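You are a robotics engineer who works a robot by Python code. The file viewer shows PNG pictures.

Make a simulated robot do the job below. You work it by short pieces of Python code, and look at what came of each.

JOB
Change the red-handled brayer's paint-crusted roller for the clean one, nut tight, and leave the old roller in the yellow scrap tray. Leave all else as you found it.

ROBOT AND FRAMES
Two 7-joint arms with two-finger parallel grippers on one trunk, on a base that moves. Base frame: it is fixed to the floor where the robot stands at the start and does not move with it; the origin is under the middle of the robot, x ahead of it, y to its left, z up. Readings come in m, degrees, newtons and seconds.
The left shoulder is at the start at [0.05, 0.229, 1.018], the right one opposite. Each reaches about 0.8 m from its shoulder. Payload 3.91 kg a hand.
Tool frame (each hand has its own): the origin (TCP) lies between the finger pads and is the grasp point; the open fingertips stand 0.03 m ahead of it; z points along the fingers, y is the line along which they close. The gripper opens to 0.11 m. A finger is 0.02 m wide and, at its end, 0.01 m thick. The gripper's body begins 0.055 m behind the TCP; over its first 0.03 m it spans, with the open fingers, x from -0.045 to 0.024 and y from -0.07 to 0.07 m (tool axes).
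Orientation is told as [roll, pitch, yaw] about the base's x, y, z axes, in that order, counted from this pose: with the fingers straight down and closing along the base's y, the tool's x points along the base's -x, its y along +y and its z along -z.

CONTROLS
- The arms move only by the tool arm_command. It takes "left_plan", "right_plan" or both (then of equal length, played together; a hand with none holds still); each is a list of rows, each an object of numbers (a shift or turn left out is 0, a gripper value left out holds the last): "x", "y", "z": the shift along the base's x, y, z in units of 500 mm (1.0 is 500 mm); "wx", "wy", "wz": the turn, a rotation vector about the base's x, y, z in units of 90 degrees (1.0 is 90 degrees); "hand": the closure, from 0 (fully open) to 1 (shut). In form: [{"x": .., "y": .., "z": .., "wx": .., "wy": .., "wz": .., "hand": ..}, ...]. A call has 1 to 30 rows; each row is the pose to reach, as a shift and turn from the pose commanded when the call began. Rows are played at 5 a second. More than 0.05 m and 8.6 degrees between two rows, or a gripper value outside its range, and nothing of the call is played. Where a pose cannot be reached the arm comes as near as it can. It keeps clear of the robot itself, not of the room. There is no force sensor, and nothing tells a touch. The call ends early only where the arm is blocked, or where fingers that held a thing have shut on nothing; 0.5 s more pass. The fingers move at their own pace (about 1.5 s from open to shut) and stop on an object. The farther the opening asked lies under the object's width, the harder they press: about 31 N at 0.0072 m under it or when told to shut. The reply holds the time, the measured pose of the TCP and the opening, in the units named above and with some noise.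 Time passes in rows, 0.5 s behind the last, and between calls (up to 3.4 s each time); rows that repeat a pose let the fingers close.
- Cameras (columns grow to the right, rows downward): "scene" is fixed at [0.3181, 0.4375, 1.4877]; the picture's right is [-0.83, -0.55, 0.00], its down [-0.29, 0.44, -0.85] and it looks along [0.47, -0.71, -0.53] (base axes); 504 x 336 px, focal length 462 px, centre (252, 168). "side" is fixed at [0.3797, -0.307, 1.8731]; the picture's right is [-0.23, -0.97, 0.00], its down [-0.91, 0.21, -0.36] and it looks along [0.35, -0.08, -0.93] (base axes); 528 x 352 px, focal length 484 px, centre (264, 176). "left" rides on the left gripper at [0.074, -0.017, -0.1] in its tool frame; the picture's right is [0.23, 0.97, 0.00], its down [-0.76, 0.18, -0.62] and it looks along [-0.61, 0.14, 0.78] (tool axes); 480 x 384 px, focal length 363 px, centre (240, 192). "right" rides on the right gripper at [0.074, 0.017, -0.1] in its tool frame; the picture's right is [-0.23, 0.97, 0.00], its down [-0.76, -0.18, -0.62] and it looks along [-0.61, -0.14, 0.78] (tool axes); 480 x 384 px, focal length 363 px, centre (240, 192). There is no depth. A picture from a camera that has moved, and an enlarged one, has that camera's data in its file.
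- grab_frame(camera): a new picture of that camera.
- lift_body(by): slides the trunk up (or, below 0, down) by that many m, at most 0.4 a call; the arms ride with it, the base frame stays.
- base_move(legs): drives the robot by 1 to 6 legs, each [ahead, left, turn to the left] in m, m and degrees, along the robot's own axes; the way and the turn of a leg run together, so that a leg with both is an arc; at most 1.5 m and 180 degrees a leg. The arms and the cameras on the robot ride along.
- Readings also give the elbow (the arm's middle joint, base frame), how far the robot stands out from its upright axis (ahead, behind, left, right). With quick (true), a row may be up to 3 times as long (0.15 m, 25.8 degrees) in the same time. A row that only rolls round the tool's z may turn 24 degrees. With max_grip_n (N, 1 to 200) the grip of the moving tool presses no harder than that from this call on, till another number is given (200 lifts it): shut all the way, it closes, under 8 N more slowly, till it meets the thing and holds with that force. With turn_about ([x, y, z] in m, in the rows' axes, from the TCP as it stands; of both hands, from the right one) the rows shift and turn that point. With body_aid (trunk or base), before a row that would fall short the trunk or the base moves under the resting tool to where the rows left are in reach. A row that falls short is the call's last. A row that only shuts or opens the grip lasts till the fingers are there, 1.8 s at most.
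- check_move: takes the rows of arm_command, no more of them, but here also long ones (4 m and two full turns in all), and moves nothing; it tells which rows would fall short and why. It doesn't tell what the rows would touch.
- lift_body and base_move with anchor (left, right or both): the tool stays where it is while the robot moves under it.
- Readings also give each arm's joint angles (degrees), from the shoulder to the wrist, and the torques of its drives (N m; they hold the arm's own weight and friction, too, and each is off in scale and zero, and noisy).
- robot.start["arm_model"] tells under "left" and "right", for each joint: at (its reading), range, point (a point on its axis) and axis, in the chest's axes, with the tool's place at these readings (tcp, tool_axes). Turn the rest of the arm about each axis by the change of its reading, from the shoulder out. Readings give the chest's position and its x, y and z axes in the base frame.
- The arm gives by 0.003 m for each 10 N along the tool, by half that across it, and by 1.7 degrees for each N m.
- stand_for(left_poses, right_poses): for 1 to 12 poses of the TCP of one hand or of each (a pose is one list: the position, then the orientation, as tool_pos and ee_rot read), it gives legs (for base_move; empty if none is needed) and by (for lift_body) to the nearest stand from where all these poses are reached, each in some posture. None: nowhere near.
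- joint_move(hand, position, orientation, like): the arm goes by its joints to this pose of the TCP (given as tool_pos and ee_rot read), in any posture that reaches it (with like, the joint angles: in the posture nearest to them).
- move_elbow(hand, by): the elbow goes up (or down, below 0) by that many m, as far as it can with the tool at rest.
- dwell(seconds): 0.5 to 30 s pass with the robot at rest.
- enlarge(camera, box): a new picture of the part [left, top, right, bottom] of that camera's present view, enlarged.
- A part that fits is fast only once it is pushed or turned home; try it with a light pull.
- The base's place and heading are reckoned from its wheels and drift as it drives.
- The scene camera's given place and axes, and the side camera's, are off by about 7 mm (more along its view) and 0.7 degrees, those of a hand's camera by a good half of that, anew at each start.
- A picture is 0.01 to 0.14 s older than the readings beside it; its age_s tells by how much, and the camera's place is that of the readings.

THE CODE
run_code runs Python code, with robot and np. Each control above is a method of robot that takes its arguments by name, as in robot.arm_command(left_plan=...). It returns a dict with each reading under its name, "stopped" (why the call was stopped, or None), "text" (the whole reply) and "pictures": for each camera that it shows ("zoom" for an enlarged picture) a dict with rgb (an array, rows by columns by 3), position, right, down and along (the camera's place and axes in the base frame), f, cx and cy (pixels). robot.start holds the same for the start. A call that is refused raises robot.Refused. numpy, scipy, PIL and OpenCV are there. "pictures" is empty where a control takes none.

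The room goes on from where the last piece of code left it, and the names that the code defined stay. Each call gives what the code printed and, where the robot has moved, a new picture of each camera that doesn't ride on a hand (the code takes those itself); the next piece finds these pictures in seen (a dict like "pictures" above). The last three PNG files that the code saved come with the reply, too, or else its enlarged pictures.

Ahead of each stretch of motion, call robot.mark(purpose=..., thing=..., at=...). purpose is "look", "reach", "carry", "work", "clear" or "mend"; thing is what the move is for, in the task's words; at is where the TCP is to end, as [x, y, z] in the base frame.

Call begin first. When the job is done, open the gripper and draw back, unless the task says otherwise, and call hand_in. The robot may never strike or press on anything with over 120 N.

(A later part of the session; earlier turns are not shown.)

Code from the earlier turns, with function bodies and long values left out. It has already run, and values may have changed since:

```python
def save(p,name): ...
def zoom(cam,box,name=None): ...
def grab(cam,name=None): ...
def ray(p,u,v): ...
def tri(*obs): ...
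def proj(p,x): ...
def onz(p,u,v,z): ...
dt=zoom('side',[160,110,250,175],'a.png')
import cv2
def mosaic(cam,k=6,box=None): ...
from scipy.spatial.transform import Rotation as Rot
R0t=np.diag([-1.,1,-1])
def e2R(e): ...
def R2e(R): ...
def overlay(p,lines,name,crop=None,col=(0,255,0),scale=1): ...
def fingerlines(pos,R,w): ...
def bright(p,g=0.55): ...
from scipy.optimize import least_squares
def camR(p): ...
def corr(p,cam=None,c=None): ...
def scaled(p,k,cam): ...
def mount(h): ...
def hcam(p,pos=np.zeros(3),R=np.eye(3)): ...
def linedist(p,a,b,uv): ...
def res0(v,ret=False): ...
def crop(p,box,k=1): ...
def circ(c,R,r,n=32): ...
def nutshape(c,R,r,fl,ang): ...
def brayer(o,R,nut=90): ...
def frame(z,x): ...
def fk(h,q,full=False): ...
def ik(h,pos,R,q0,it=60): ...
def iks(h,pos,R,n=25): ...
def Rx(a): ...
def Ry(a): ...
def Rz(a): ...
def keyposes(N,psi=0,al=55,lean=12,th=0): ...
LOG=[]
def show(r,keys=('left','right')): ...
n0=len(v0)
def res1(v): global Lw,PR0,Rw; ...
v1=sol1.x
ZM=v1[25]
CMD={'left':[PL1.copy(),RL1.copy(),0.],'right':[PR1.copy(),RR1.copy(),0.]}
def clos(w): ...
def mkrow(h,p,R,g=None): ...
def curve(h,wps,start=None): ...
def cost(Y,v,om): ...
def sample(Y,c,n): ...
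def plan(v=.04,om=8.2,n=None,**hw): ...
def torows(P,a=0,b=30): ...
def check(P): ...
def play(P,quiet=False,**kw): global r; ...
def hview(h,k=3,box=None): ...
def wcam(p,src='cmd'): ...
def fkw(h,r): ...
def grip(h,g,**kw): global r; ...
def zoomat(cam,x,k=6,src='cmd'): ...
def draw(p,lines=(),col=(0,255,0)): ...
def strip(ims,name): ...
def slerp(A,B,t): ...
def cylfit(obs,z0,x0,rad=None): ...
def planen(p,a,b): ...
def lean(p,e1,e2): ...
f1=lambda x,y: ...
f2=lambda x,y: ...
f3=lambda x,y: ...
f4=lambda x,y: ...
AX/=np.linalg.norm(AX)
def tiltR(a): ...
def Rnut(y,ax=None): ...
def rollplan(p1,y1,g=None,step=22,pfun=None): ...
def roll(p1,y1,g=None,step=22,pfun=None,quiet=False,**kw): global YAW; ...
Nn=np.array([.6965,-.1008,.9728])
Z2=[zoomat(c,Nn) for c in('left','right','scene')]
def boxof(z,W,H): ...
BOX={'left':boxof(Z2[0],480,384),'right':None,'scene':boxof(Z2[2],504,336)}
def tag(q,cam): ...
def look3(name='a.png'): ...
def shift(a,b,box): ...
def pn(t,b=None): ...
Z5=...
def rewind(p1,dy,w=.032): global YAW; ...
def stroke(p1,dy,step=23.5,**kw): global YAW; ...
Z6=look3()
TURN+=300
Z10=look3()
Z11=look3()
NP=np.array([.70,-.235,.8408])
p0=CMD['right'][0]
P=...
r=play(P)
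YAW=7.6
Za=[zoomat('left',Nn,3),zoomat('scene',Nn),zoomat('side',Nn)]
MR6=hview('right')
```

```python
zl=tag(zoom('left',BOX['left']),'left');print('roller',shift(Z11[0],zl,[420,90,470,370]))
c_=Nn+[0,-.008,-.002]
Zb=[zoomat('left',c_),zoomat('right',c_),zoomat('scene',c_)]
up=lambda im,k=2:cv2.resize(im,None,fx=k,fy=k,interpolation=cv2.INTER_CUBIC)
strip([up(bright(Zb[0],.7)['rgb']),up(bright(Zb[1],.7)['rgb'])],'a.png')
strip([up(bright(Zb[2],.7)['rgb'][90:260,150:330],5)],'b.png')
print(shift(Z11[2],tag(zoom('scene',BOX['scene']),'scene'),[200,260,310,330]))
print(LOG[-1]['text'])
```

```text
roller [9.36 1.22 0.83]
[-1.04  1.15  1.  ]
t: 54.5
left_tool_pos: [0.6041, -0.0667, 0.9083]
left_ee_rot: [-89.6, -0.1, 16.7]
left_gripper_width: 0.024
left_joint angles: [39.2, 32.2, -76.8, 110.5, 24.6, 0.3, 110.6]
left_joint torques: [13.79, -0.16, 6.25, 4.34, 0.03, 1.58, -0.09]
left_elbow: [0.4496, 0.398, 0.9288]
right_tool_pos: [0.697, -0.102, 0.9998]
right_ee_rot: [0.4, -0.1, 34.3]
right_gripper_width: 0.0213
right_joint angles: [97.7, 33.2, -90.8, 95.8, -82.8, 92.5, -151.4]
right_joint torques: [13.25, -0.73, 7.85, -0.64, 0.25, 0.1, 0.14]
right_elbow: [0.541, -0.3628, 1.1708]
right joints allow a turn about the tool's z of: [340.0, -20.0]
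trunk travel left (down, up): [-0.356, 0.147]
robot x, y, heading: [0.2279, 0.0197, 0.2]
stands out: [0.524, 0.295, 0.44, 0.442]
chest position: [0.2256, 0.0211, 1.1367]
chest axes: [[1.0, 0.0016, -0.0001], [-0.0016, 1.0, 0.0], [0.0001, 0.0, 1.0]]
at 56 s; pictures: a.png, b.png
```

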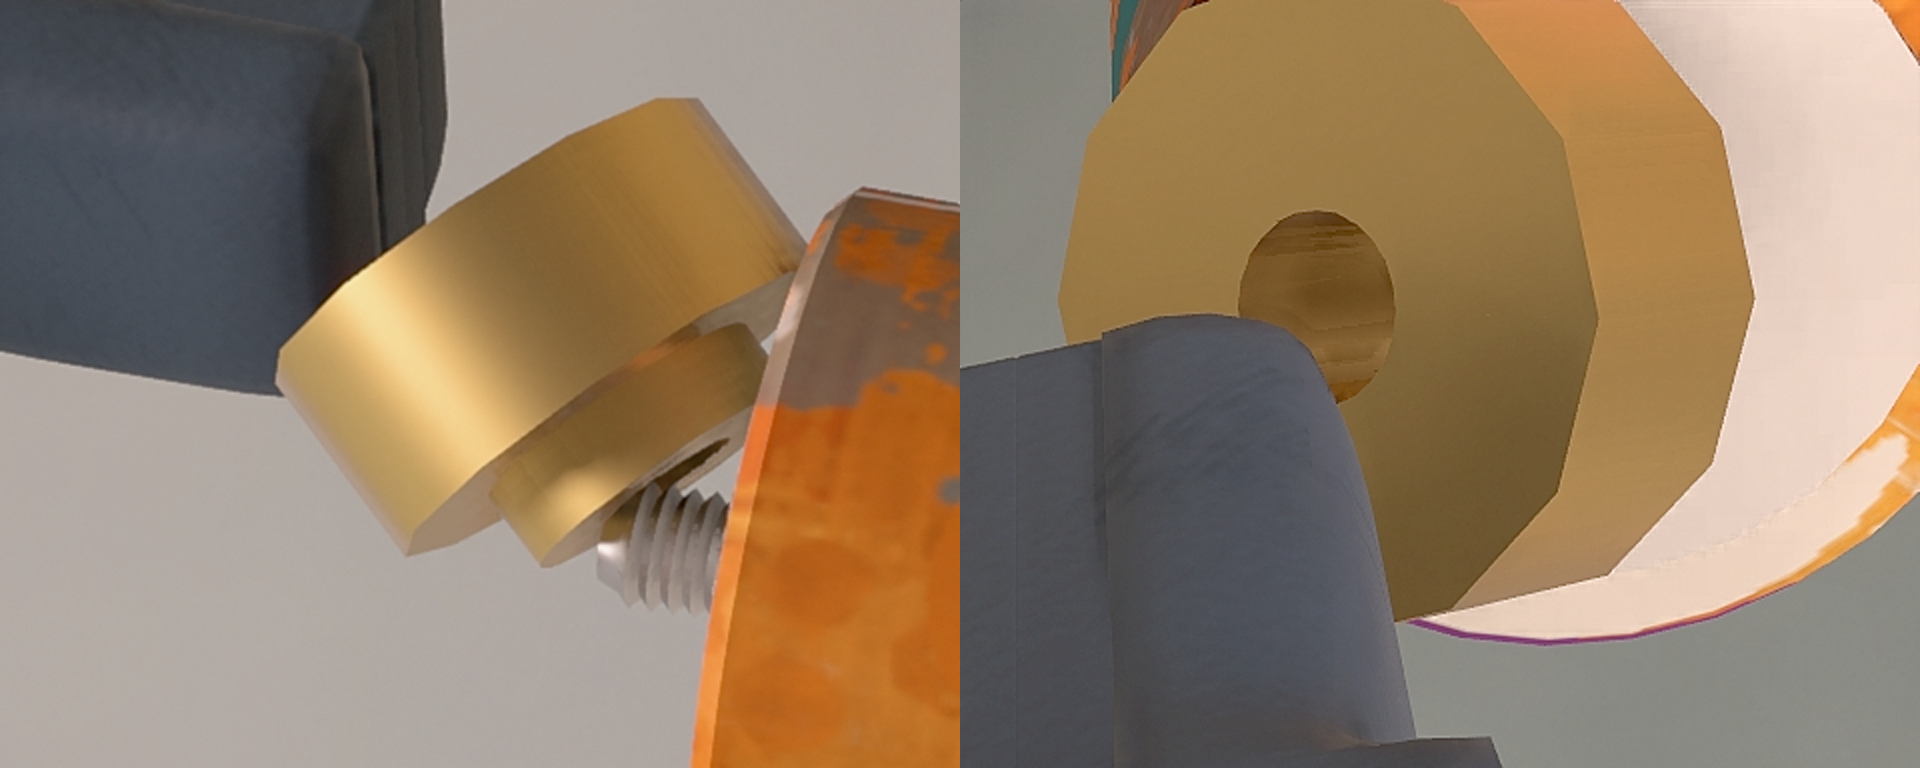

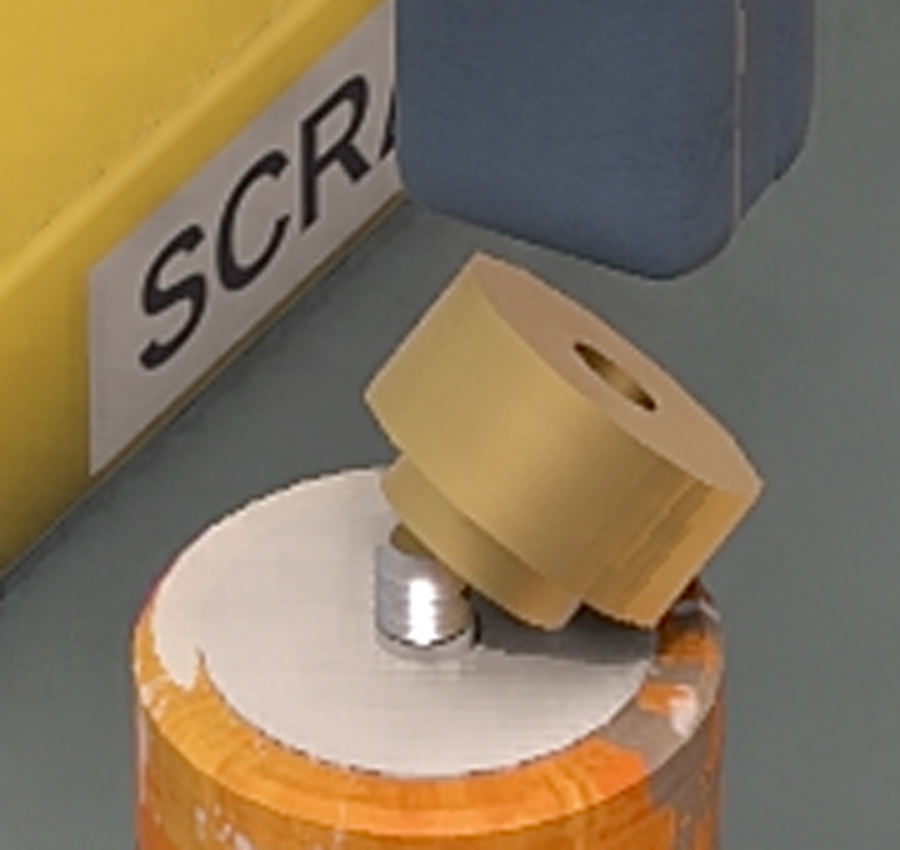

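```python
print(Zb[1]['tool'][0],MR6['tool'][0],r['right_tool_pos'],fkw('right',r)[0])
RN=.01139
def nutv(o,R,k,z=0):return o+R@np.array([RN*np.cos(np.radians(15+30*k)),RN*np.sin(np.radians(15+30*k)),z])
def nutlines(o,R):return [[nutv(o,R,k,z) for k in range(13)] for z in(0,-.01)]+[circ(o,R,.0032),circ(o-R[:,2]*.0137,R,.0065)]
g=lambda x,y:((x-960)/2,y/2)
top={0:g(1598,318),1:g(1563,141),2:g(1457,10),4:g(1180,11),5:g(1090,135),6:g(1058,299),10:g(1452,609),11:g(1558,491)}
low={0:g(1754,298),1:g(1721,127),11:g(1713,463),10:g(1608,575)}
cr=wcam(Zb[1]);csn=wcam(Zb[2]);cl=wcam(Zb[0],'read')
def f(v):
    o=v[:3];R=Rot.from_rotvec(v[3:6]).as_matrix();e=[]
    for k,uv in top.items():e+=list(proj(cr,nutv(o,R,k))-uv)
    for k,uv in low.items():e+=list(proj(cr,nutv(o,R,k,-v[6]))-uv)
    e+=list(proj(cr,o)-g(1317,308));e+=list((proj(csn,o)-(150+615/5,90+376/5))/2)
    return np.array(e)
s_=least_squares(f,np.r_[.692,-.112,.973,Rot.from_matrix(Rx(42)@Rz(80)).as_rotvec(),.01],x_scale=[.01]*3+[1]*3+[.01])
No=s_.x[:3];NR=Rot.from_rotvec(s_.x[3:6]).as_matrix();print(No,NR,s_.x[6],np.round(s_.fun,1))
print('tilt',np.degrees(np.arccos(NR[2,2])),'az',np.degrees(np.arctan2(NR[1,2],NR[0,2])))
for k in range(6):print(k,NR@Rz(30*k)[:,0])
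strip([draw(bright(c,.7),nutlines(No,NR)) for c in(cl,cr,csn)],'a.png');strip([Z11[0]['rgb'][:,300:],zl['rgb'][:,300:]],'b.png')
```

```text
[ 0.6971 -0.121   1.0086] [ 0.6971 -0.121   1.0086] [0.6988, -0.122, 1.01] [ 0.6984 -0.1216  1.0105]
[ 0.6925 -0.1131  0.9723] [[ 0.0664 -0.9412 -0.3314]
 [ 0.7481  0.2667 -0.6076]
 [ 0.6602 -0.2076  0.7218]] 0.01005646395916951 [ 0.6  0.8 -0.2 -0.6  0.1 -1.   0.9  0.4 -0.5  0.4  0.2  0.1 -0.2 -0.4
 -0.6  0.6  0.5 -0.  -0.  -0.1 -0.5 -0.2 -0.1 -0.6 -0.4  0.4 -2.4 -1.6]
tilt 43.79479883018726 az -118.60681168953997
0 [0.0664 0.7481 0.6602]
1 [-0.4131  0.7812  0.468 ]
2 [-0.7819  0.605   0.1503]
3 [-0.9412  0.2667 -0.2076]
4 [-0.8483 -0.1431 -0.5099]
5 [-0.528  -0.5146 -0.6756]
at 56 s; pictures: a.png, b.png
```

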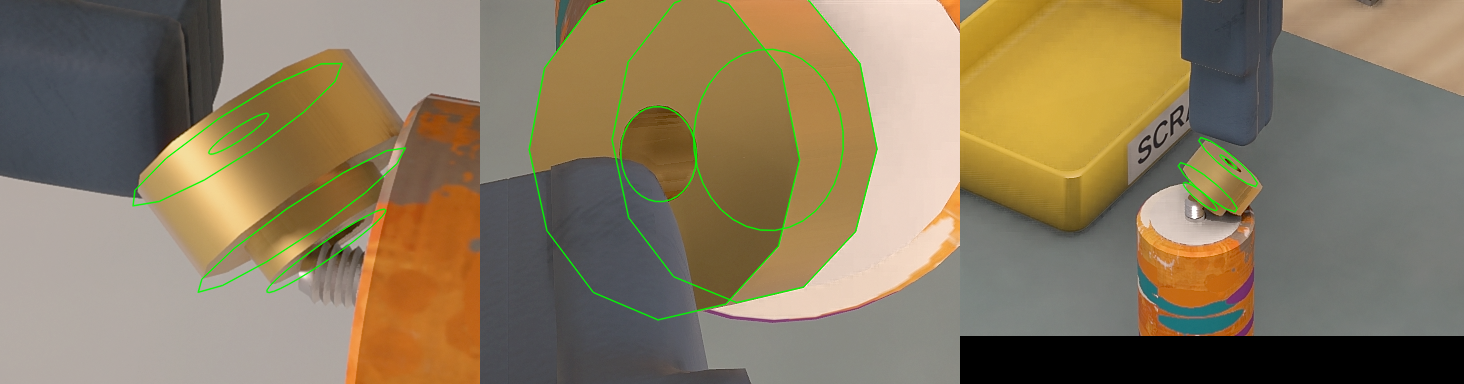

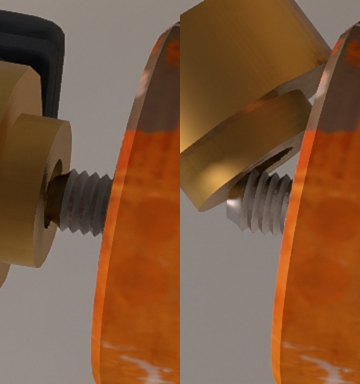

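```python
CMD['right'][0]=np.array([.6979,-.1215,1.0094]);No=No+CMD['right'][0]-Zb[1]['cmd'][0]
ax=NR[:,2];ty=-(NR@Rz(60)[:,0]);RM=np.array([np.cross(ty,-ax),ty,-ax]).T;print(RM,R2e(RM))
Rs=CMD['right'][1]
def tipwp(t,R,g):return (np.array(t)-R[:,2]*.03,R,g)
P=plan(right=[tipwp([.694,-.127,.991],slerp(Rs,RM,.15),1.),tipwp(No+ax*.017,slerp(Rs,RM,.8),clos(.036)),tipwp(No+ax*.004,RM,clos(.036))],om=8.4)
def fingerpts(p,R,w):
    G=np.array([(x,s*(w/2+y),z) for x in np.linspace(-.01,.01,9) for s in(-1,1) for y in np.linspace(0,.01,5) for z in np.linspace(.01,.03,9)])
    return p+G@R.T
def cyld(X,o,a,rad,h):
    d=X-o;t=d@a;rr=np.linalg.norm(d-np.outer(t,a),axis=1)-rad;tt=np.maximum(t,-h-t)
    return (np.hypot(np.maximum(rr,0),np.maximum(tt,0))+np.minimum(np.maximum(rr,tt),0)).min()
print([round(1000*cyld(fingerpts(p,R,.11*(1-g)),No,ax,RN,.01),1) for p,R,g in [CMD['right']]+P['right']])
print([round(1000*cyld(fingerpts(p,R,.024),No,ax,RN,.01),1) for p,R,g in [CMD['right']]+P['right']])
print([round(.11*(1-g),4) for p,R,g in P['right']])
check(P)
```

```text
[[ 0.528   0.7819  0.3314]
 [ 0.5146 -0.605   0.6076]
 [ 0.6756 -0.1503 -0.7218]] [ -11.764    42.4973 -135.7399]
[np.float64(1.8), np.float64(5.1), np.float64(11.8), np.float64(15.8), np.float64(16.5), np.float64(16.6), np.float64(16.4), np.float64(16.2), np.float64(16.1), np.float64(16.0), np.float64(16.0), np.float64(15.8), np.float64(15.6), np.float64(15.3), np.float64(15.1), np.float64(13.9), np.float64(11.4), np.float64(8.8), np.float64(7.7)]
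[np.float64(0.4), np.float64(3.2), np.float64(9.7), np.float64(13.8), np.float64(14.7), np.float64(15.4), np.float64(15.8), np.float64(16.0), np.float64(16.1), np.float64(16.1), np.float64(16.0), np.float64(15.8), np.float64(15.6), np.float64(15.2), np.float64(14.6), np.float64(12.8), np.float64(9.7), np.float64(5.9), np.float64(4.0)]
[np.float64(0.0), np.float64(0.0), np.float64(0.0), np.float64(0.0008), np.float64(0.0032), np.float64(0.0067), np.float64(0.0109), np.float64(0.0154), np.float64(0.0201), np.float64(0.0246), np.float64(0.0287), np.float64(0.0322), np.float64(0.0348), np.float64(0.036), np.float64(0.036), np.float64(0.036), np.float64(0.036), np.float64(0.036)]
18 rows; every row is in reach
at 56 s; pictures: scene, side
```

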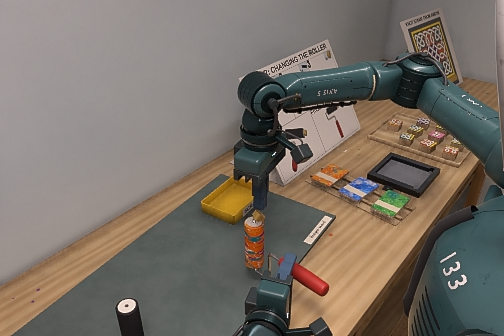

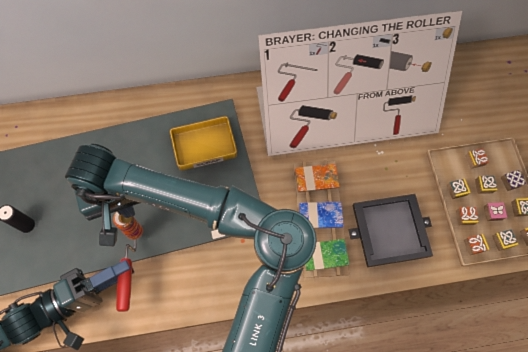

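```python
L=P['right'];L=[(p,R,1. if .11*(1-g)<.006 else g) for p,R,g in L]
robot.mark(purpose='mend',thing='nut',at=(No+ax*.02).tolist())
r=play({'right':L})
Zc=[zoomat('left',c_),zoomat('right',No),zoomat('scene',c_)]
strip([draw(bright(wcam(z,'read' if z['cam']=='left' else 'cmd'),.7),nutlines(No,NR)+fingerlines(*CMD['right'][:2],r['right_gripper_width'])) for z in Zc],'a.png');print(Zc[1]['tool'][0]-CMD['right'][0])
```

```text
t 60.4 stopped None chest [0.2257, 0.0212, 1.1363]
  left [0.6051, -0.0665, 0.9082] [-89.6, 0.0, 16.7] w 0.024 q [39.0, 32.2, -76.6, 110.6, 24.6, 0.1, 110.6] tq [13.68, -0.87, 5.97, 4.91, -0.04, 1.81, -0.2]
  right [0.6823, -0.1328, 0.9969] [-11.5, 42.6, -135.5] w 0.0352 q [91.7, 64.8, -92.5, 118.9, -83.1, 45.4, 2.3] tq [9.0, 0.16, 8.05, -0.02, 0.21, -0.83, 0.02]
  err left [0.4 0.5 0.3] [ 0.25 -0.2   0.11]
  err right [2.  0.5 0.7] [-0.07 -0.21  0.06]
[ 0.0003  0.0004 -0.0019]
at 60 s; pictures: scene, side, a.png
```

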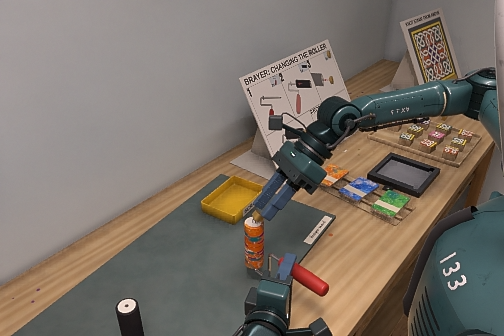

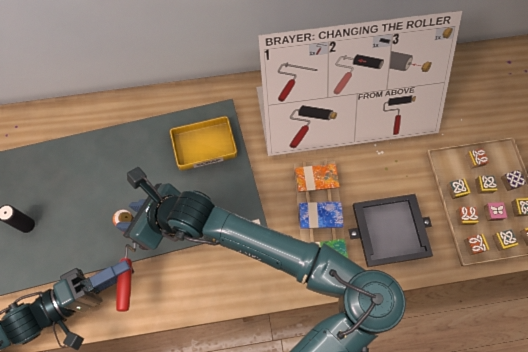

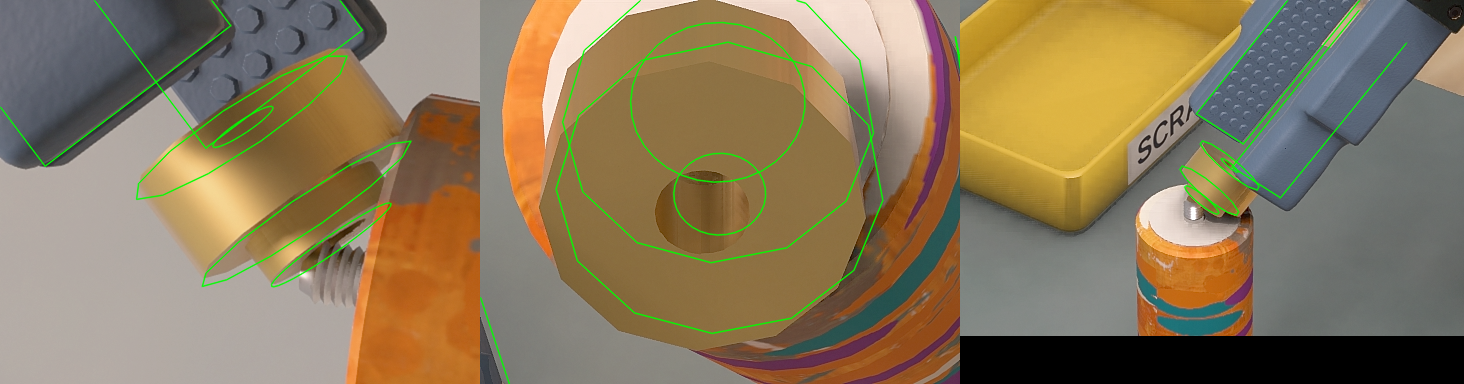

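```python
def refine_poly(z,o,R,cam,iters=3):
    """fit the nut's top face (and visible side edges) to image edges; o,R in the frame of cam"""
    im=cv2.GaussianBlur(bright(z,.6)['rgb'].astype(np.float32),(0,0),.9)
    from scipy.ndimage import map_coordinates as mc
    v=np.r_[o,0,0,0]
    for it in range(iters):
        obs=[];Rr=Rot.from_rotvec(v[3:]).as_matrix()@R
        for k in range(12):
            A=proj(cam,nutv(v[:3],Rr,k));B=proj(cam,nutv(v[:3],Rr,k+1));d=(B-A)/np.linalg.norm(B-A);n=np.array([-d[1],d[0]])
            for t in(.2,.35,.5,.65,.8):
                c=A+(B-A)*t;S=np.arange(-(7-2*it),7.01-2*it,.25);X=c+np.outer(S,n)
                if X.min()<2 or X[:,0].max()>im.shape[1]-2 or X[:,1].max()>im.shape[0]-2:continue
                pr=np.array([mc(im[:,:,ch],[X[:,1]-.5,X[:,0]-.5],order=2) for ch in range(3)]);gr=np.linalg.norm(np.gradient(pr,axis=1),axis=0)
                if gr.max()>.7:obs.append((k,X[gr.argmax()]))
        def f(v):
            Rr=Rot.from_rotvec(v[3:]).as_matrix()@R
            return np.array([linedist(cam,nutv(v[:3],Rr,k),nutv(v[:3],Rr,k+1),uv) for k,uv in obs])
        s_=least_squares(f,v,x_scale=[.01]*3+[1]*3,loss='cauchy',f_scale=.5);v=s_.x
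    return v[:3],Rot.from_rotvec(v[3:]).as_matrix()@R,(len(obs),np.round(np.median(np.abs(s_.fun)),2))
RNT=np.diag([1.,-1,-1])
def nut_in_tool(z,uv,depth,roll_=0):
    cam=corr(hcam(z));o=onz(cam,*uv,depth)
    o,R,q=refine_poly(z,o,Rz(roll_)@RNT,cam)
    print('nut in tool mm',np.round(o*1000,2),'rot deg',np.round(np.degrees(Rot.from_matrix(R@RNT.T).as_rotvec()),2),q);return o,R
nut_in_tool(Z2[1],(228.5,187),.034);nut_in_tool(Z6[1],(227,178),.0195);nut_in_tool(Z5[1],(228,176),.0195);nut_in_tool(Z11[1],(226.5,169.5),.0205)
ot,Rt_=nut_in_tool(Zc[1],(222,212),.034)
```

```text
nut in tool mm [ 0.44 -0.71 34.48] rot deg [-0.19 -0.45 -0.64] (60, np.float64(0.07))
nut in tool mm [ 0.31 -0.12 19.77] rot deg [ 0.03 -0.29 -0.81] (60, np.float64(0.05))
nut in tool mm [ 0.07 -0.09 20.42] rot deg [-0.05 -0.24 -0.2 ] (59, np.float64(0.2))
nut in tool mm [ 0.64 -0.08 20.29] rot deg [-0.07 -0.14 -0.97] (59, np.float64(0.15))
nut in tool mm [-0.63 -1.37 33.07] rot deg [-0.16 -0.11 -0.21] (60, np.float64(0.03))
at 60 s; pictures: none, as the robot has not moved
```

```python
p,R,g=CMD['right'];d=ot-np.array([-.0003,-.0001,.020])
r=play({'right':[(p+R@(d*[1,1,.25]),R,g),(p+R@(d*[1,1,.7]),R,g),(p+R@d,R,g)]},quiet=True)
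Zd=[zoomat('left',c_),tag(zoom('right',BOX['right']),'right'),zoomat('scene',c_)]
strip([bright(z,.7)['rgb'] for z in Zd],'a.png')
ot,Rt_=nut_in_tool(Zd[1],proj(corr(hcam(Zd[1])),[-.0003,-.0001,.02]),.02)
```

```text
nut in tool mm [ 3.33  0.38 15.88] rot deg [-7.3  -2.61 -8.5 ] (45, np.float64(1.28))
at 61 s; pictures: scene, side, a.png
```

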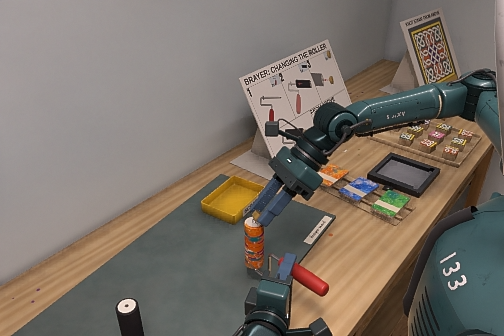

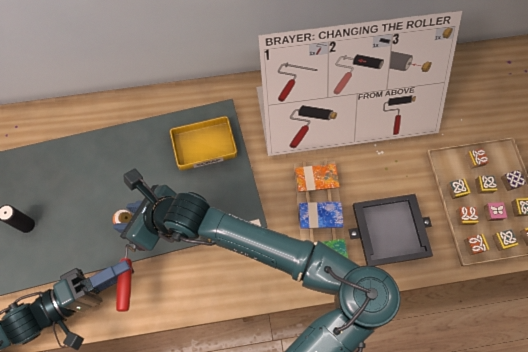

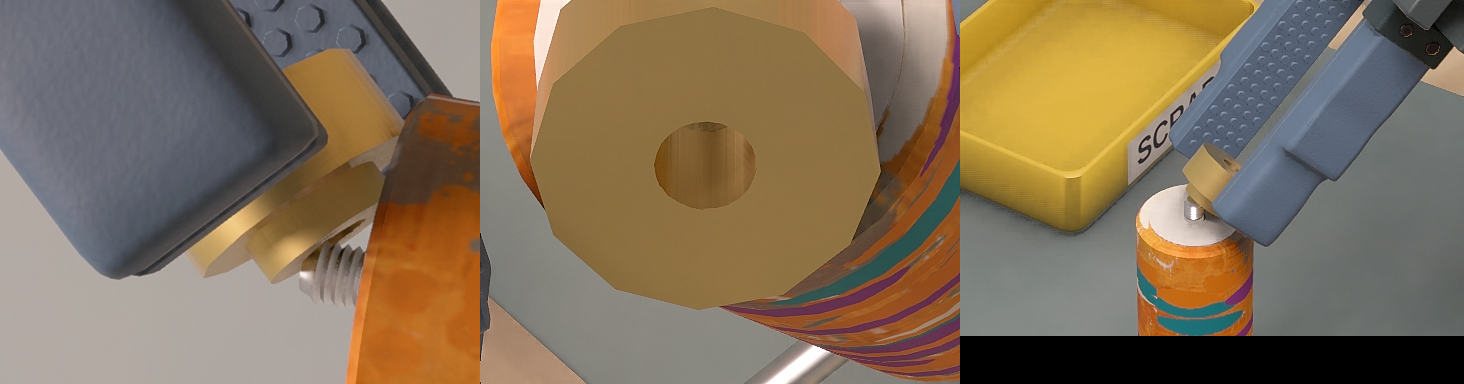

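```python
ot,Rt_=nut_in_tool(Zd[1],(225,165.5),.02);show(r,['right'])
```

```text
nut in tool mm [ 0.65 -0.14 20.86] rot deg [-0.28  0.02 -0.22] (60, np.float64(0.18))
t 61.3 stopped None chest [0.2256, 0.0211, 1.1363]
  right [0.6835, -0.1263, 0.9864] [-11.6, 42.6, -135.5] w 0.0352 q [90.6, 63.3, -93.1, 118.4, -85.1, 44.1, 3.7] tq [9.48, -0.19, 7.94, -0.19, 0.06, -0.94, 0.11]
at 61 s; pictures: none, as the robot has not moved
```

```python
p,R,g=CMD['right'];p1=p+R@np.array([.0007,0,.0012])
r=play({'right':[(p1,R,g),(p1,R,1.)]},max_grip_n=20)
Ze=[zoomat('left',c_),tag(zoom('right',BOX['right']),'right'),zoomat('scene',c_)]
strip([bright(z,.7)['rgb'] for z in Ze],'a.png')
def holecentre(z):
    g=cv2.GaussianBlur(bright(z,.6)['rgb'].astype(np.float32),(0,0),1.2)
    G=np.sqrt(sum(cv2.Sobel(g[:,:,c],cv2.CV_32F,1,0)**2+cv2.Sobel(g[:,:,c],cv2.CV_32F,0,1)**2 for c in range(3)));return np.minimum(G,30)
def findnut(z,depth,rolls=(0,)):
    G=cv2.GaussianBlur(holecentre(z),(0,0),1.5);cam=corr(hcam(z));best=(-1,)
    for ro in rolls:
        o=np.array([0,0,depth]);R=Rz(ro)@RNT;c=proj(cam,o)
        pts=[proj(cam,nutv(o,R,k)*(1-t)+nutv(o,R,k+1)*t)-c for k in range(12) for t in np.arange(0,1,.1)]+[proj(cam,x)-c for x in circ(o,R,.0032,60)]
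        K=np.zeros((421,421),np.float32)
        for x in pts:K[int(round(x[1]))+210,int(round(x[0]))+210]=1
        m=cv2.filter2D(G,-1,K,borderType=cv2.BORDER_CONSTANT);y,x=np.unravel_index(m.argmax(),m.shape)
        if m.max()>best[0]:best=(m.max(),(x+.5,y+.5),ro)
    return nut_in_tool(z,best[1],depth,best[2])
ot,Rt_=findnut(Ze[1],.02)
```

```text
t 62.6 stopped None chest [0.2256, 0.0211, 1.1363]
  left [0.605, -0.0663, 0.9082] [-89.6, 0.0, 16.7] w 0.024 q [38.9, 32.2, -76.5, 110.6, 24.6, 0.1, 110.6] tq [14.65, -1.25, 5.91, 5.05, -0.01, 1.88, -0.19]
  right [0.6853, -0.1241, 0.9868] [-11.5, 42.6, -135.6] w 0.0215 q [90.6, 62.9, -93.1, 118.1, -85.3, 44.1, 4.0] tq [9.65, -0.13, 7.83, 0.04, 0.17, -0.78, 0.08]
  err left [0.3 0.7 0.3] [ 0.25 -0.2   0.11]
  err right [ 1.  -0.4  0.4] [-0.07 -0.21 -0.04]
nut in tool mm [-1.27 -0.17 20.65] rot deg [ 2.   -4.45  1.31] (31, np.float64(1.14))
at 63 s; pictures: scene, side, a.png
```

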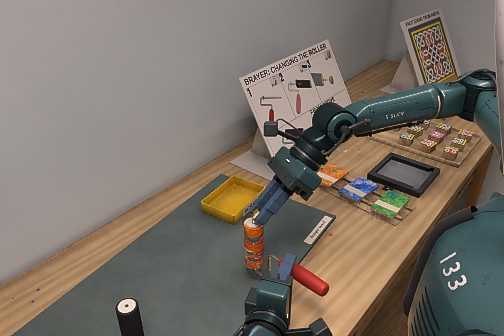

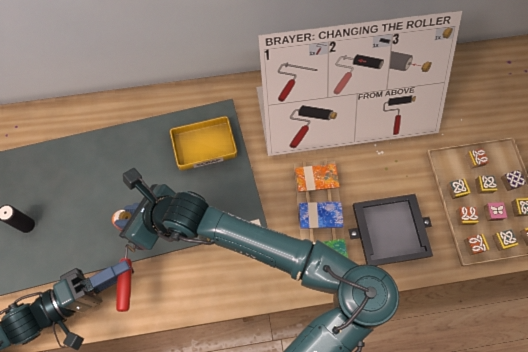

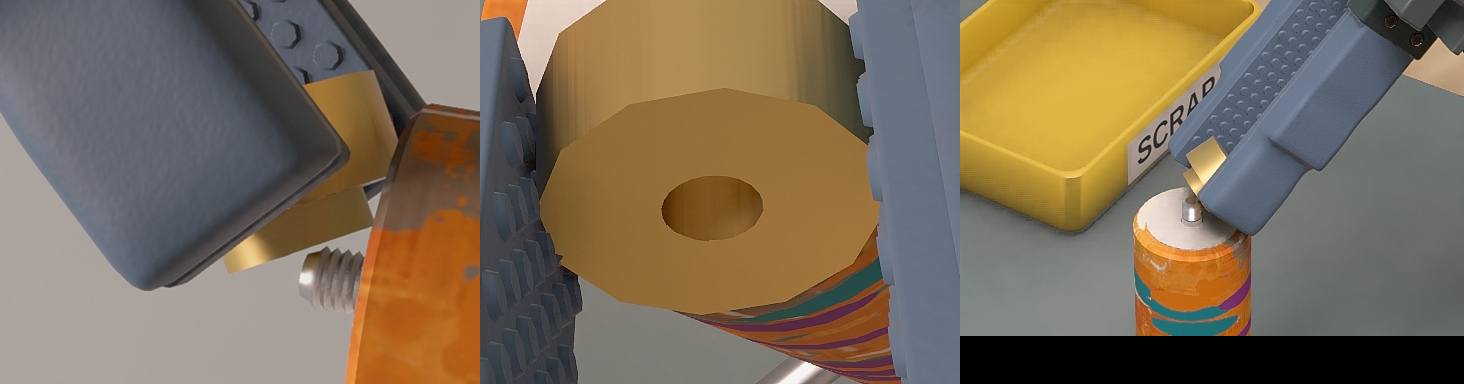

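```python
def nut_from_verts(z,V,ks,R0_=RNT,o0=(0,0,.02)):
    cam=corr(hcam(z))
    def f(v):
        R=Rot.from_rotvec(v[3:]).as_matrix()@R0_
        return np.concatenate([proj(cam,nutv(v[:3],R,k))-uv for k,uv in zip(ks,V)])
    s_=least_squares(f,np.r_[o0,0,0,0],x_scale=[.01]*3+[1]*3);print(np.round(np.abs(s_.fun).max(),1))
    return trackn(z,s_.x[:3],Rot.from_rotvec(s_.x[3:]).as_matrix()@R0_)
def trackn(z,o,R):
    o,R,q=refine_poly(z,o,R,corr(hcam(z)))
    print('nut in tool mm',np.round(o*1000,2),'rot deg',np.round(np.degrees(Rot.from_matrix(R@RNT.T).as_rotvec()),2),q);return o,R
ot,Rt_=nut_from_verts(Ze[1],[(244,88),(154,104),(83,147),(60,206),(80,262),(140,301),(222,315),(307,301),(377,262),(333,105)],[0,1,2,3,4,5,6,7,8,11],Ry(20)@RNT)
print('knob centre',ot-Rt_[:,2]*.005,'bottom',ot-Rt_[:,2]*.0137)
strip([draw(bright(corr(hcam(Ze[1])),.7),nutlines(ot,Rt_))],'a.png')
```

```text
3.6
nut in tool mm [-1.68 -0.2  19.32] rot deg [ 3.15 17.9  30.06] (58, np.float64(0.16))
knob centre [-0.0001 -0.0001  0.0241] bottom [0.0025 0.0002 0.0324]
at 63 s; pictures: a.png
```

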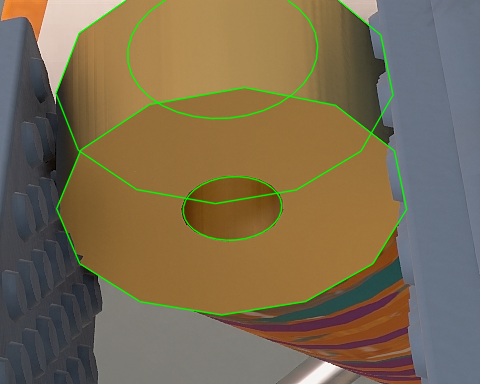

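```python
p,R,g=CMD['right'];u=-R[:,2]+[0,0,.7];u/=np.linalg.norm(u)
r=play({'right':[(p+u*d,R,1.) for d in(.002,.006,.009)]})
Zf=[zoomat('left',c_),tag(zoom('right',BOX['right']),'right'),zoomat('scene',c_)]
strip([bright(z,.7)['rgb'] for z in Zf],'a.png');ot,Rt_=trackn(Zf[1],ot,Rt_)
```

```text
t 63.6 stopped None chest [0.2256, 0.0211, 1.1363]
  left [0.6051, -0.0666, 0.9084] [-89.6, 0.1, 16.7] w 0.024 q [39.0, 32.1, -76.6, 110.5, 24.6, 0.2, 110.6] tq [13.21, -0.9, 5.92, 4.97, -0.02, 1.64, -0.18]
  right [0.6826, -0.1274, 0.9953] [-11.6, 42.6, -135.6] w 0.0215 q [91.3, 63.8, -92.3, 118.7, -84.1, 45.2, 3.6] tq [10.02, -0.78, 8.22, -0.05, 0.04, -0.85, 0.11]
  err left [0.4 0.4 0.5] [ 0.22 -0.1   0.11]
  err right [ 0.2 -0.3  0.8] [-0.01 -0.16  0.03]
nut in tool mm [-1.67 -0.2  19.31] rot deg [ 3.06 17.95 29.85] (60, np.float64(0.2))
at 64 s; pictures: scene, side, a.png
```

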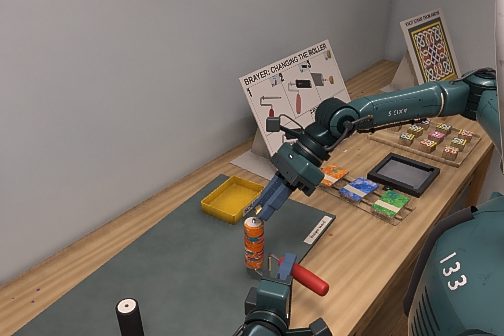

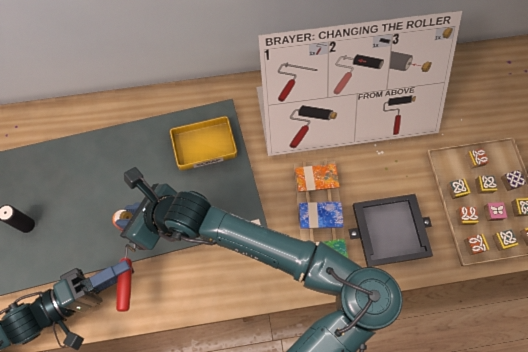

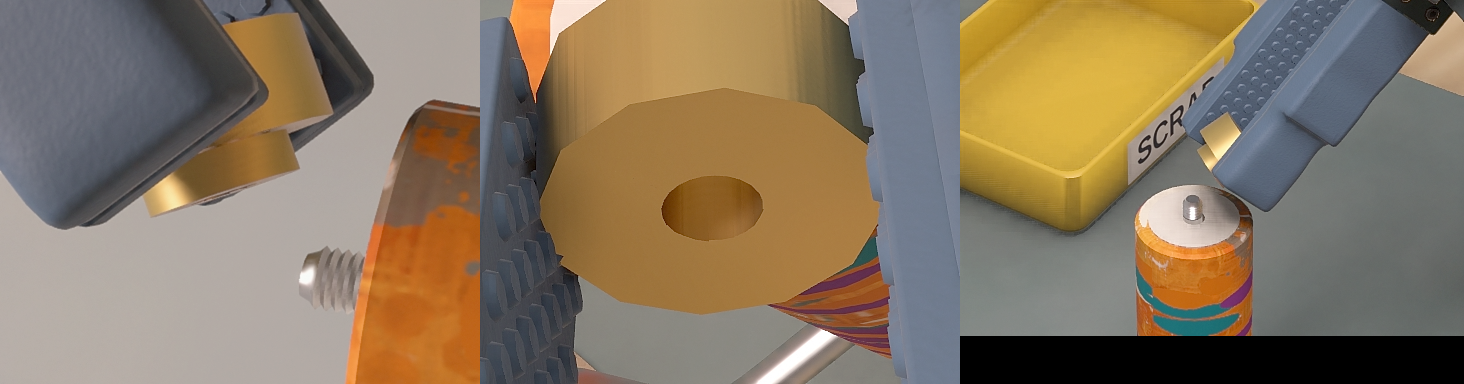

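```python
RP=Rz(-170)@R0t@Ry(-16);print(RP@Rt_[:,2])
nb=ot-Rt_[:,2]*.0137
NS=np.array([.70,-.235,ZM]);PP=NS-RP@nb;print(PP,fingerpts(PP,RP,.0215)[:,2].min()-ZM)
p,R,g=CMD['right']
P=plan(right=[([.69,-.20,.97],slerp(R,RP,.3)),([.705,-.234,.89],slerp(R,RP,.85)),(PP+[0,0,.005],RP)],v=.03,om=8);check(P)
robot.mark(purpose='carry',thing='nut',at=PP.tolist())
r=play(P)
Zg=[tag(zoom('left',BOX['left']),'left'),tag(zoom('right',BOX['right']),'right'),zoomat('scene',NS)]
strip([bright(z,.7)['rgb'] for z in Zg],'a.png');ot,Rt_=trackn(Zg[1],ot,Rt_)
MR7=hview('right');save(crop(MR7,[0,0,1440,860]),'b.png');print(MR7['tool'][0]-CMD['right'][0])
```

```text
[-0.0382  0.0227  0.999 ]
[ 0.7063 -0.2337  0.8393] 0.00019147416328846312
11 rows; every row is in reach
t 66.2 stopped None chest [0.2266, 0.0198, 1.1333]
  left [0.605, -0.0666, 0.9084] [-89.6, 0.2, 16.7] w 0.024 q [39.2, 32.2, -76.5, 110.9, 24.7, -0.2, 110.7] tq [14.13, -0.39, 5.68, 4.65, 0.0, 1.78, -0.16]
  right [0.7057, -0.234, 0.8438] [0.2, -16.2, -170.1] w 0.0215 q [88.9, 39.7, -108.2, 79.7, -79.5, 85.4, 28.3] tq [13.81, 0.48, 7.04, -0.14, 0.1, 0.08, 0.13]
  err left [0.3 0.4 0.5] [ 0.2 -0.   0.1]
  err right [-0.6 -0.3 -0.5] [-0.22  0.16 -0.04]
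nut in tool mm [-1.61 -0.19 19.22] rot deg [ 3.2  17.95 30.02] (60, np.float64(0.18))
[-0.0015  0.0003 -0.001 ]
at 66 s; pictures: scene, side, a.png, b.png
```

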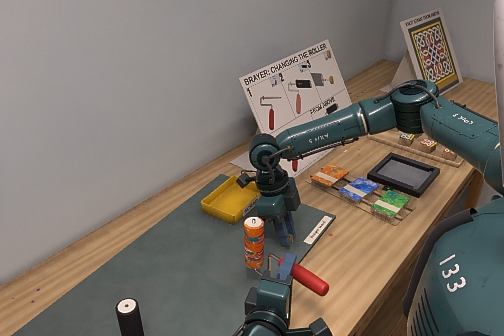

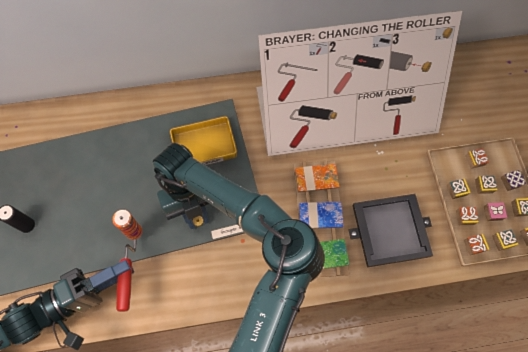

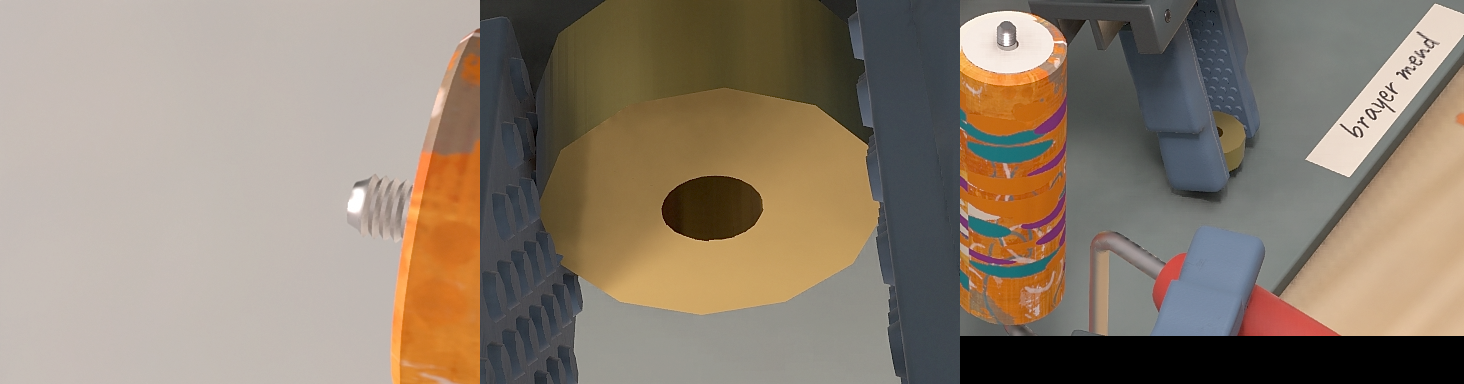

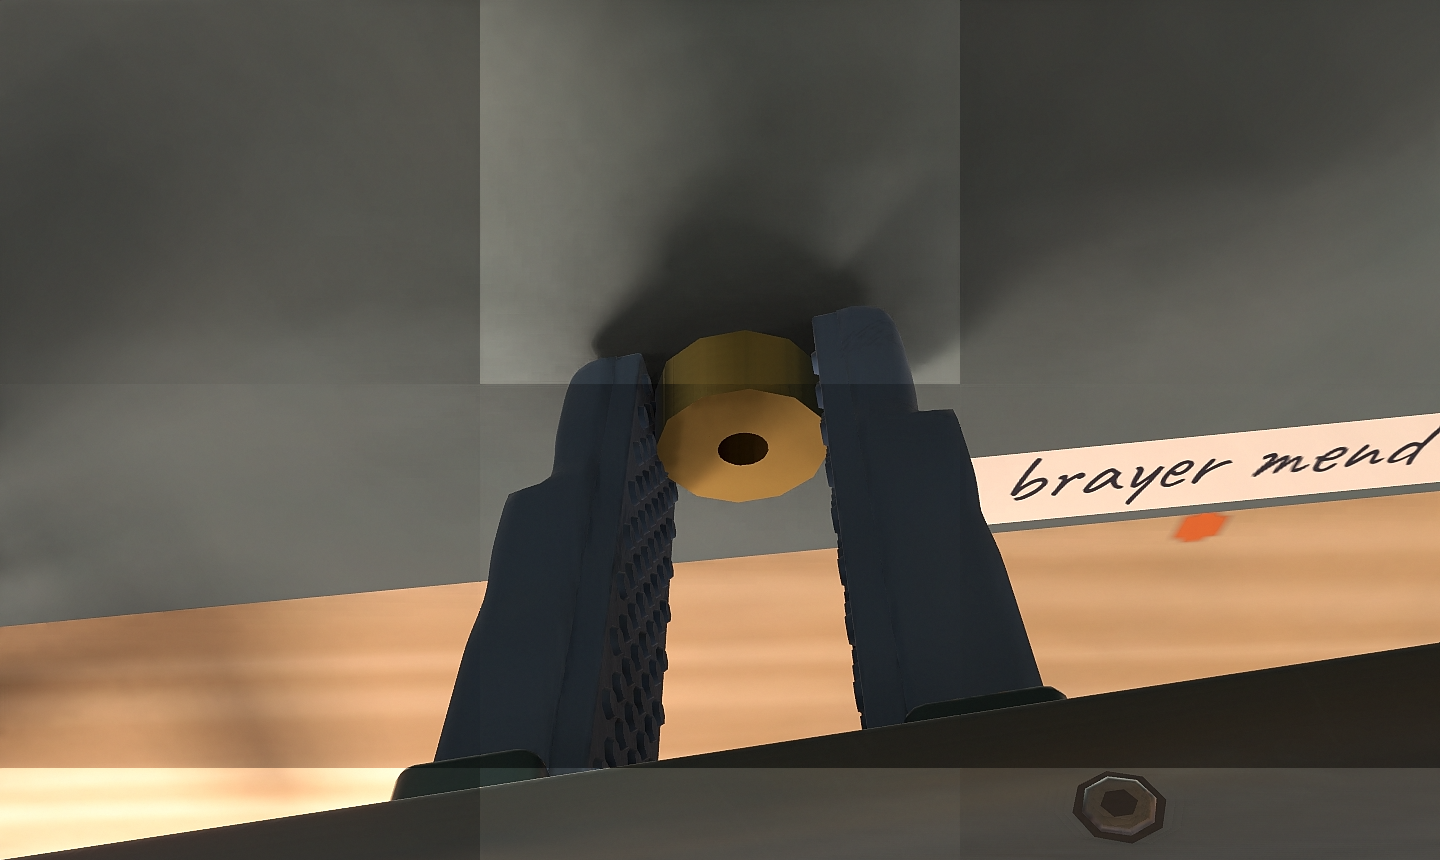

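```python
X1=v1[33:n0].reshape(-1,3);c7=wcam(MR7)
print(proj(c7,X1[2]),linedist(c7,X1[13],X1[10],(1200,435)),linedist(c7,X1[12],X1[11],(1200,505)),proj(c7,X1[2]+[0,0,.001])-proj(c7,X1[2]))
dz=np.clip((proj(c7,X1[2])[1]-527)/(proj(c7,X1[2]+[0,0,.001])-proj(c7,X1[2]))[1],-1,1)/1000;print('mat lower by',dz)
p1=PP+[0,0,.0008-dz*.5]
r=play({'right':[(p1+[0,0,.0015],RP,1.),(p1,RP,1.)]})
z=tag(zoom('right',BOX['right']),'right');ot,Rt_=trackn(z,ot,Rt_)
strip([bright(z,.7)['rgb'],bright(zoom('right',[170,60,330,188]),.6)['rgb'],zoomat('scene',NS)['rgb']],'a.png')
```

```text
[1206.0777  524.5302] 3.846798334176878 5.793803967754869 [1.6649 4.1568]
mat lower by -0.0005941438114253053
t 66.9 stopped None chest [0.2264, 0.0198, 1.1333]
  left [0.605, -0.0665, 0.9084] [-89.6, 0.1, 16.7] w 0.024 q [39.2, 32.2, -76.5, 110.9, 24.7, -0.2, 110.7] tq [13.36, -0.65, 5.86, 4.83, -0.03, 1.68, -0.19]
  right [0.7062, -0.2343, 0.8412] [0.1, -16.0, -170.1] w 0.0215 q [88.6, 39.5, -108.3, 79.3, -79.7, 85.0, 28.1] tq [13.16, -0.52, 6.9, -0.63, 0.2, 0.14, 0.05]
  err left [0.3 0.5 0.5] [ 0.22 -0.1   0.11]
  err right [-0.1 -0.6  0.8] [-0.09 -0.02 -0.07]
nut in tool mm [-1.64 -0.19 19.26] rot deg [ 3.21 17.91 30.03] (60, np.float64(0.22))
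at 67 s; pictures: scene, side, a.png
```

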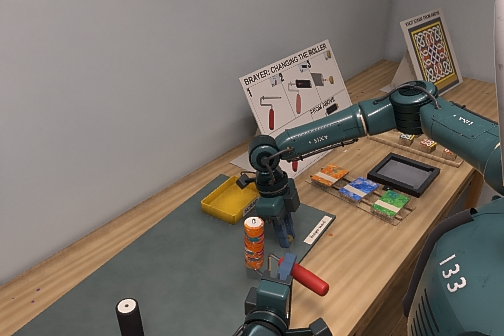

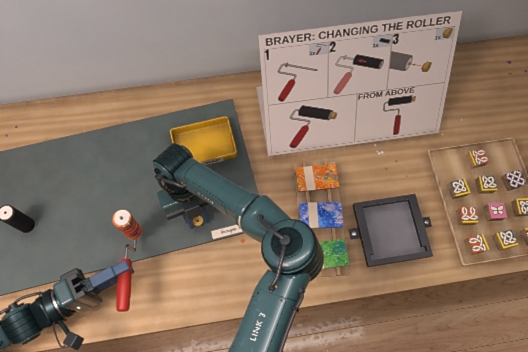

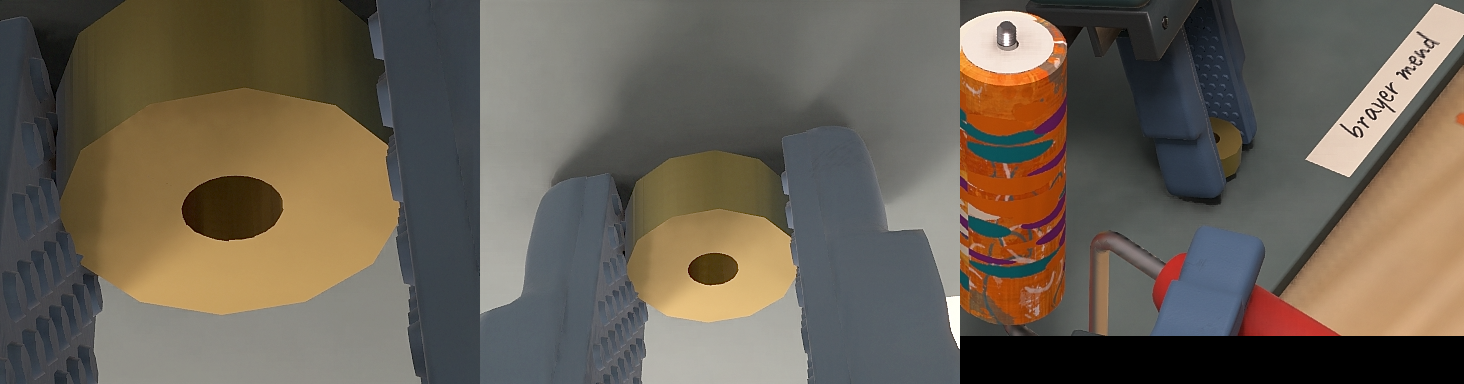

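```python
p1=CMD['right'][0]-[0,0,.0014]
r=play({'right':[(p1,RP,1.),(p1,RP,clos(.04))]})
z=tag(zoom('right',BOX['right']),'right')
strip([bright(z,.7)['rgb'],zoomat('scene',NS)['rgb']],'a.png');o2,R2=trackn(z,ot,Rt_)
print(RP@R2[:,2],p1+RP@o2)
```

```text
t 67.6 stopped None chest [0.2262, 0.0199, 1.1334]
  left [0.6049, -0.0665, 0.9083] [-89.6, 0.1, 16.7] w 0.024 q [39.2, 32.2, -76.5, 110.9, 24.7, -0.2, 110.7] tq [13.4, -1.06, 5.93, 4.9, -0.01, 1.65, -0.16]
  right [0.7074, -0.2345, 0.8415] [0.1, -16.0, -170.1] w 0.0394 q [88.5, 39.3, -108.2, 78.8, -79.7, 85.0, 27.9] tq [11.55, -0.8, 6.39, 0.38, 0.42, -0.35, 0.09]
  err left [0.2 0.5 0.4] [ 0.22 -0.1   0.11]
  err right [ 1.1 -0.8  2.5] [-0.09 -0.02 -0.07]
nut in tool mm [-2.49  0.02 19.52] rot deg [ 4.28 15.38 29.88] (60, np.float64(0.04))
[ 0.0041 -0.0017  1.    ] [ 0.6987 -0.235   0.8209]
at 68 s; pictures: scene, side, a.png
```

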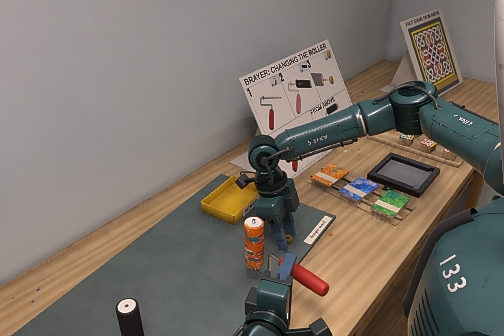

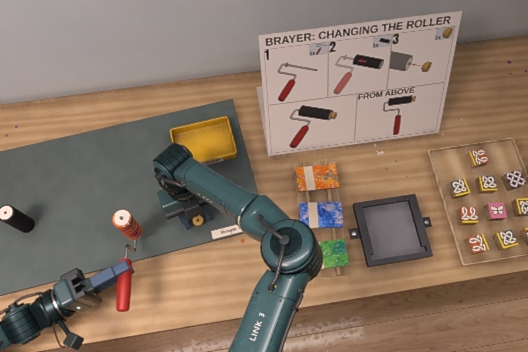

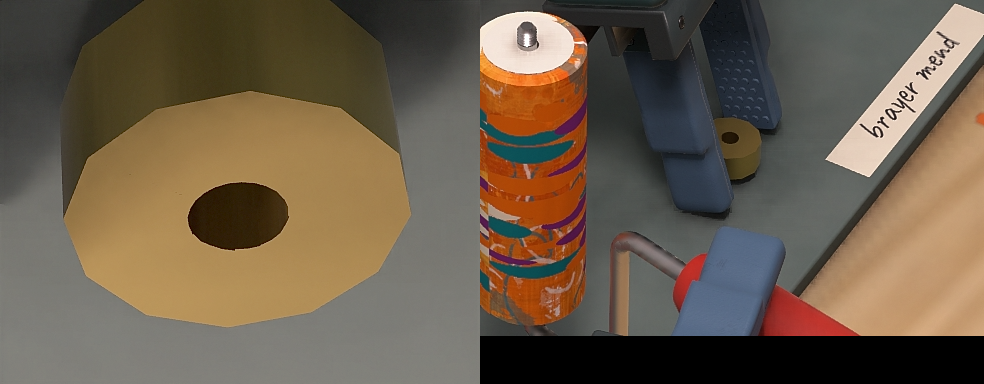

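```python
NUTW=np.array(r['right_tool_pos'])*.5+.5*z['tool'][0]+RP@o2;NUTR=RP@R2;print(NUTW,np.degrees(np.arctan2(NUTR[1,0],NUTR[0,0]))%30)
dtc=corr(dt,'side');TR=np.array([onz(dtc,*uv,.838) for uv in[(84,118),(121,294),(130,301),(420,232),(429,222),(382,46),(372,41),(90,105)]]);print(TR,TR.mean(0))
AL=55;RE=Rz(-20)@Rx(AL)@Rz(90)@R0t;GE=np.array([.697,-.1005,.931]);PE=GE-RE[:,2]*.0205
RLAY=Rz(12)@Ry(-5)@Rx(AL-90)@Rz(90)@R0t
ctool=RE.T@(np.array([.697,-.1005,.908])-PE);PLAY=np.array([.884,-.283,.830])-RLAY@ctool
ch=np.array(r['chest position']);print(PLAY,np.linalg.norm(PLAY-RLAY[:,2]*.19-ch-[.05,-.229,0]),iks('right',PLAY-ch,RLAY,8)[:2])
p,R,g=CMD['right']
P=plan(right=[(p+[.003,0,.03],Rz(-6)@R,g),([.69,-.20,.94],slerp(R,RE,.55),clos(.056)),(PE-RE[:,2]*.045,slerp(R,RE,.97),clos(.056)),(PE,RE,clos(.056))],om=8.4)
L=P['right'];a,b=L[-2],L[-1];print([np.round(x[0],3).tolist() for x in L[-5:]])
check({'right':L+[(PE+[0,0,.12],RE,1),(PLAY+[-.02,0,.07],RLAY,1),(PLAY,RLAY,1)]})
```

```text
[ 0.6997 -0.2353  0.8232] 9.908145029095113
[[ 0.9211 -0.2152  0.838 ]
 [ 0.8362 -0.2173  0.838 ]
 [ 0.8322 -0.2205  0.838 ]
 [ 0.836  -0.3459  0.838 ]
 [ 0.8397 -0.3506  0.838 ]
 [ 0.9267 -0.3479  0.838 ]
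 [ 0.9301 -0.3441  0.838 ]
 [ 0.9268 -0.2188  0.838 ]] [ 0.8811 -0.2825  0.838 ]
[ 0.8753 -0.2493  0.8467] 0.5818744515056701 [(35.4, array([  84.,   14., -111.,   43., -112.,   80.,  117.]))]
[[0.682, -0.179, 0.962], [0.68, -0.171, 0.966], [0.679, -0.158, 0.968], [0.685, -0.131, 0.955], [0.691, -0.116, 0.943]]
20 rows; every row is in reach
at 68 s; pictures: scene, side
```

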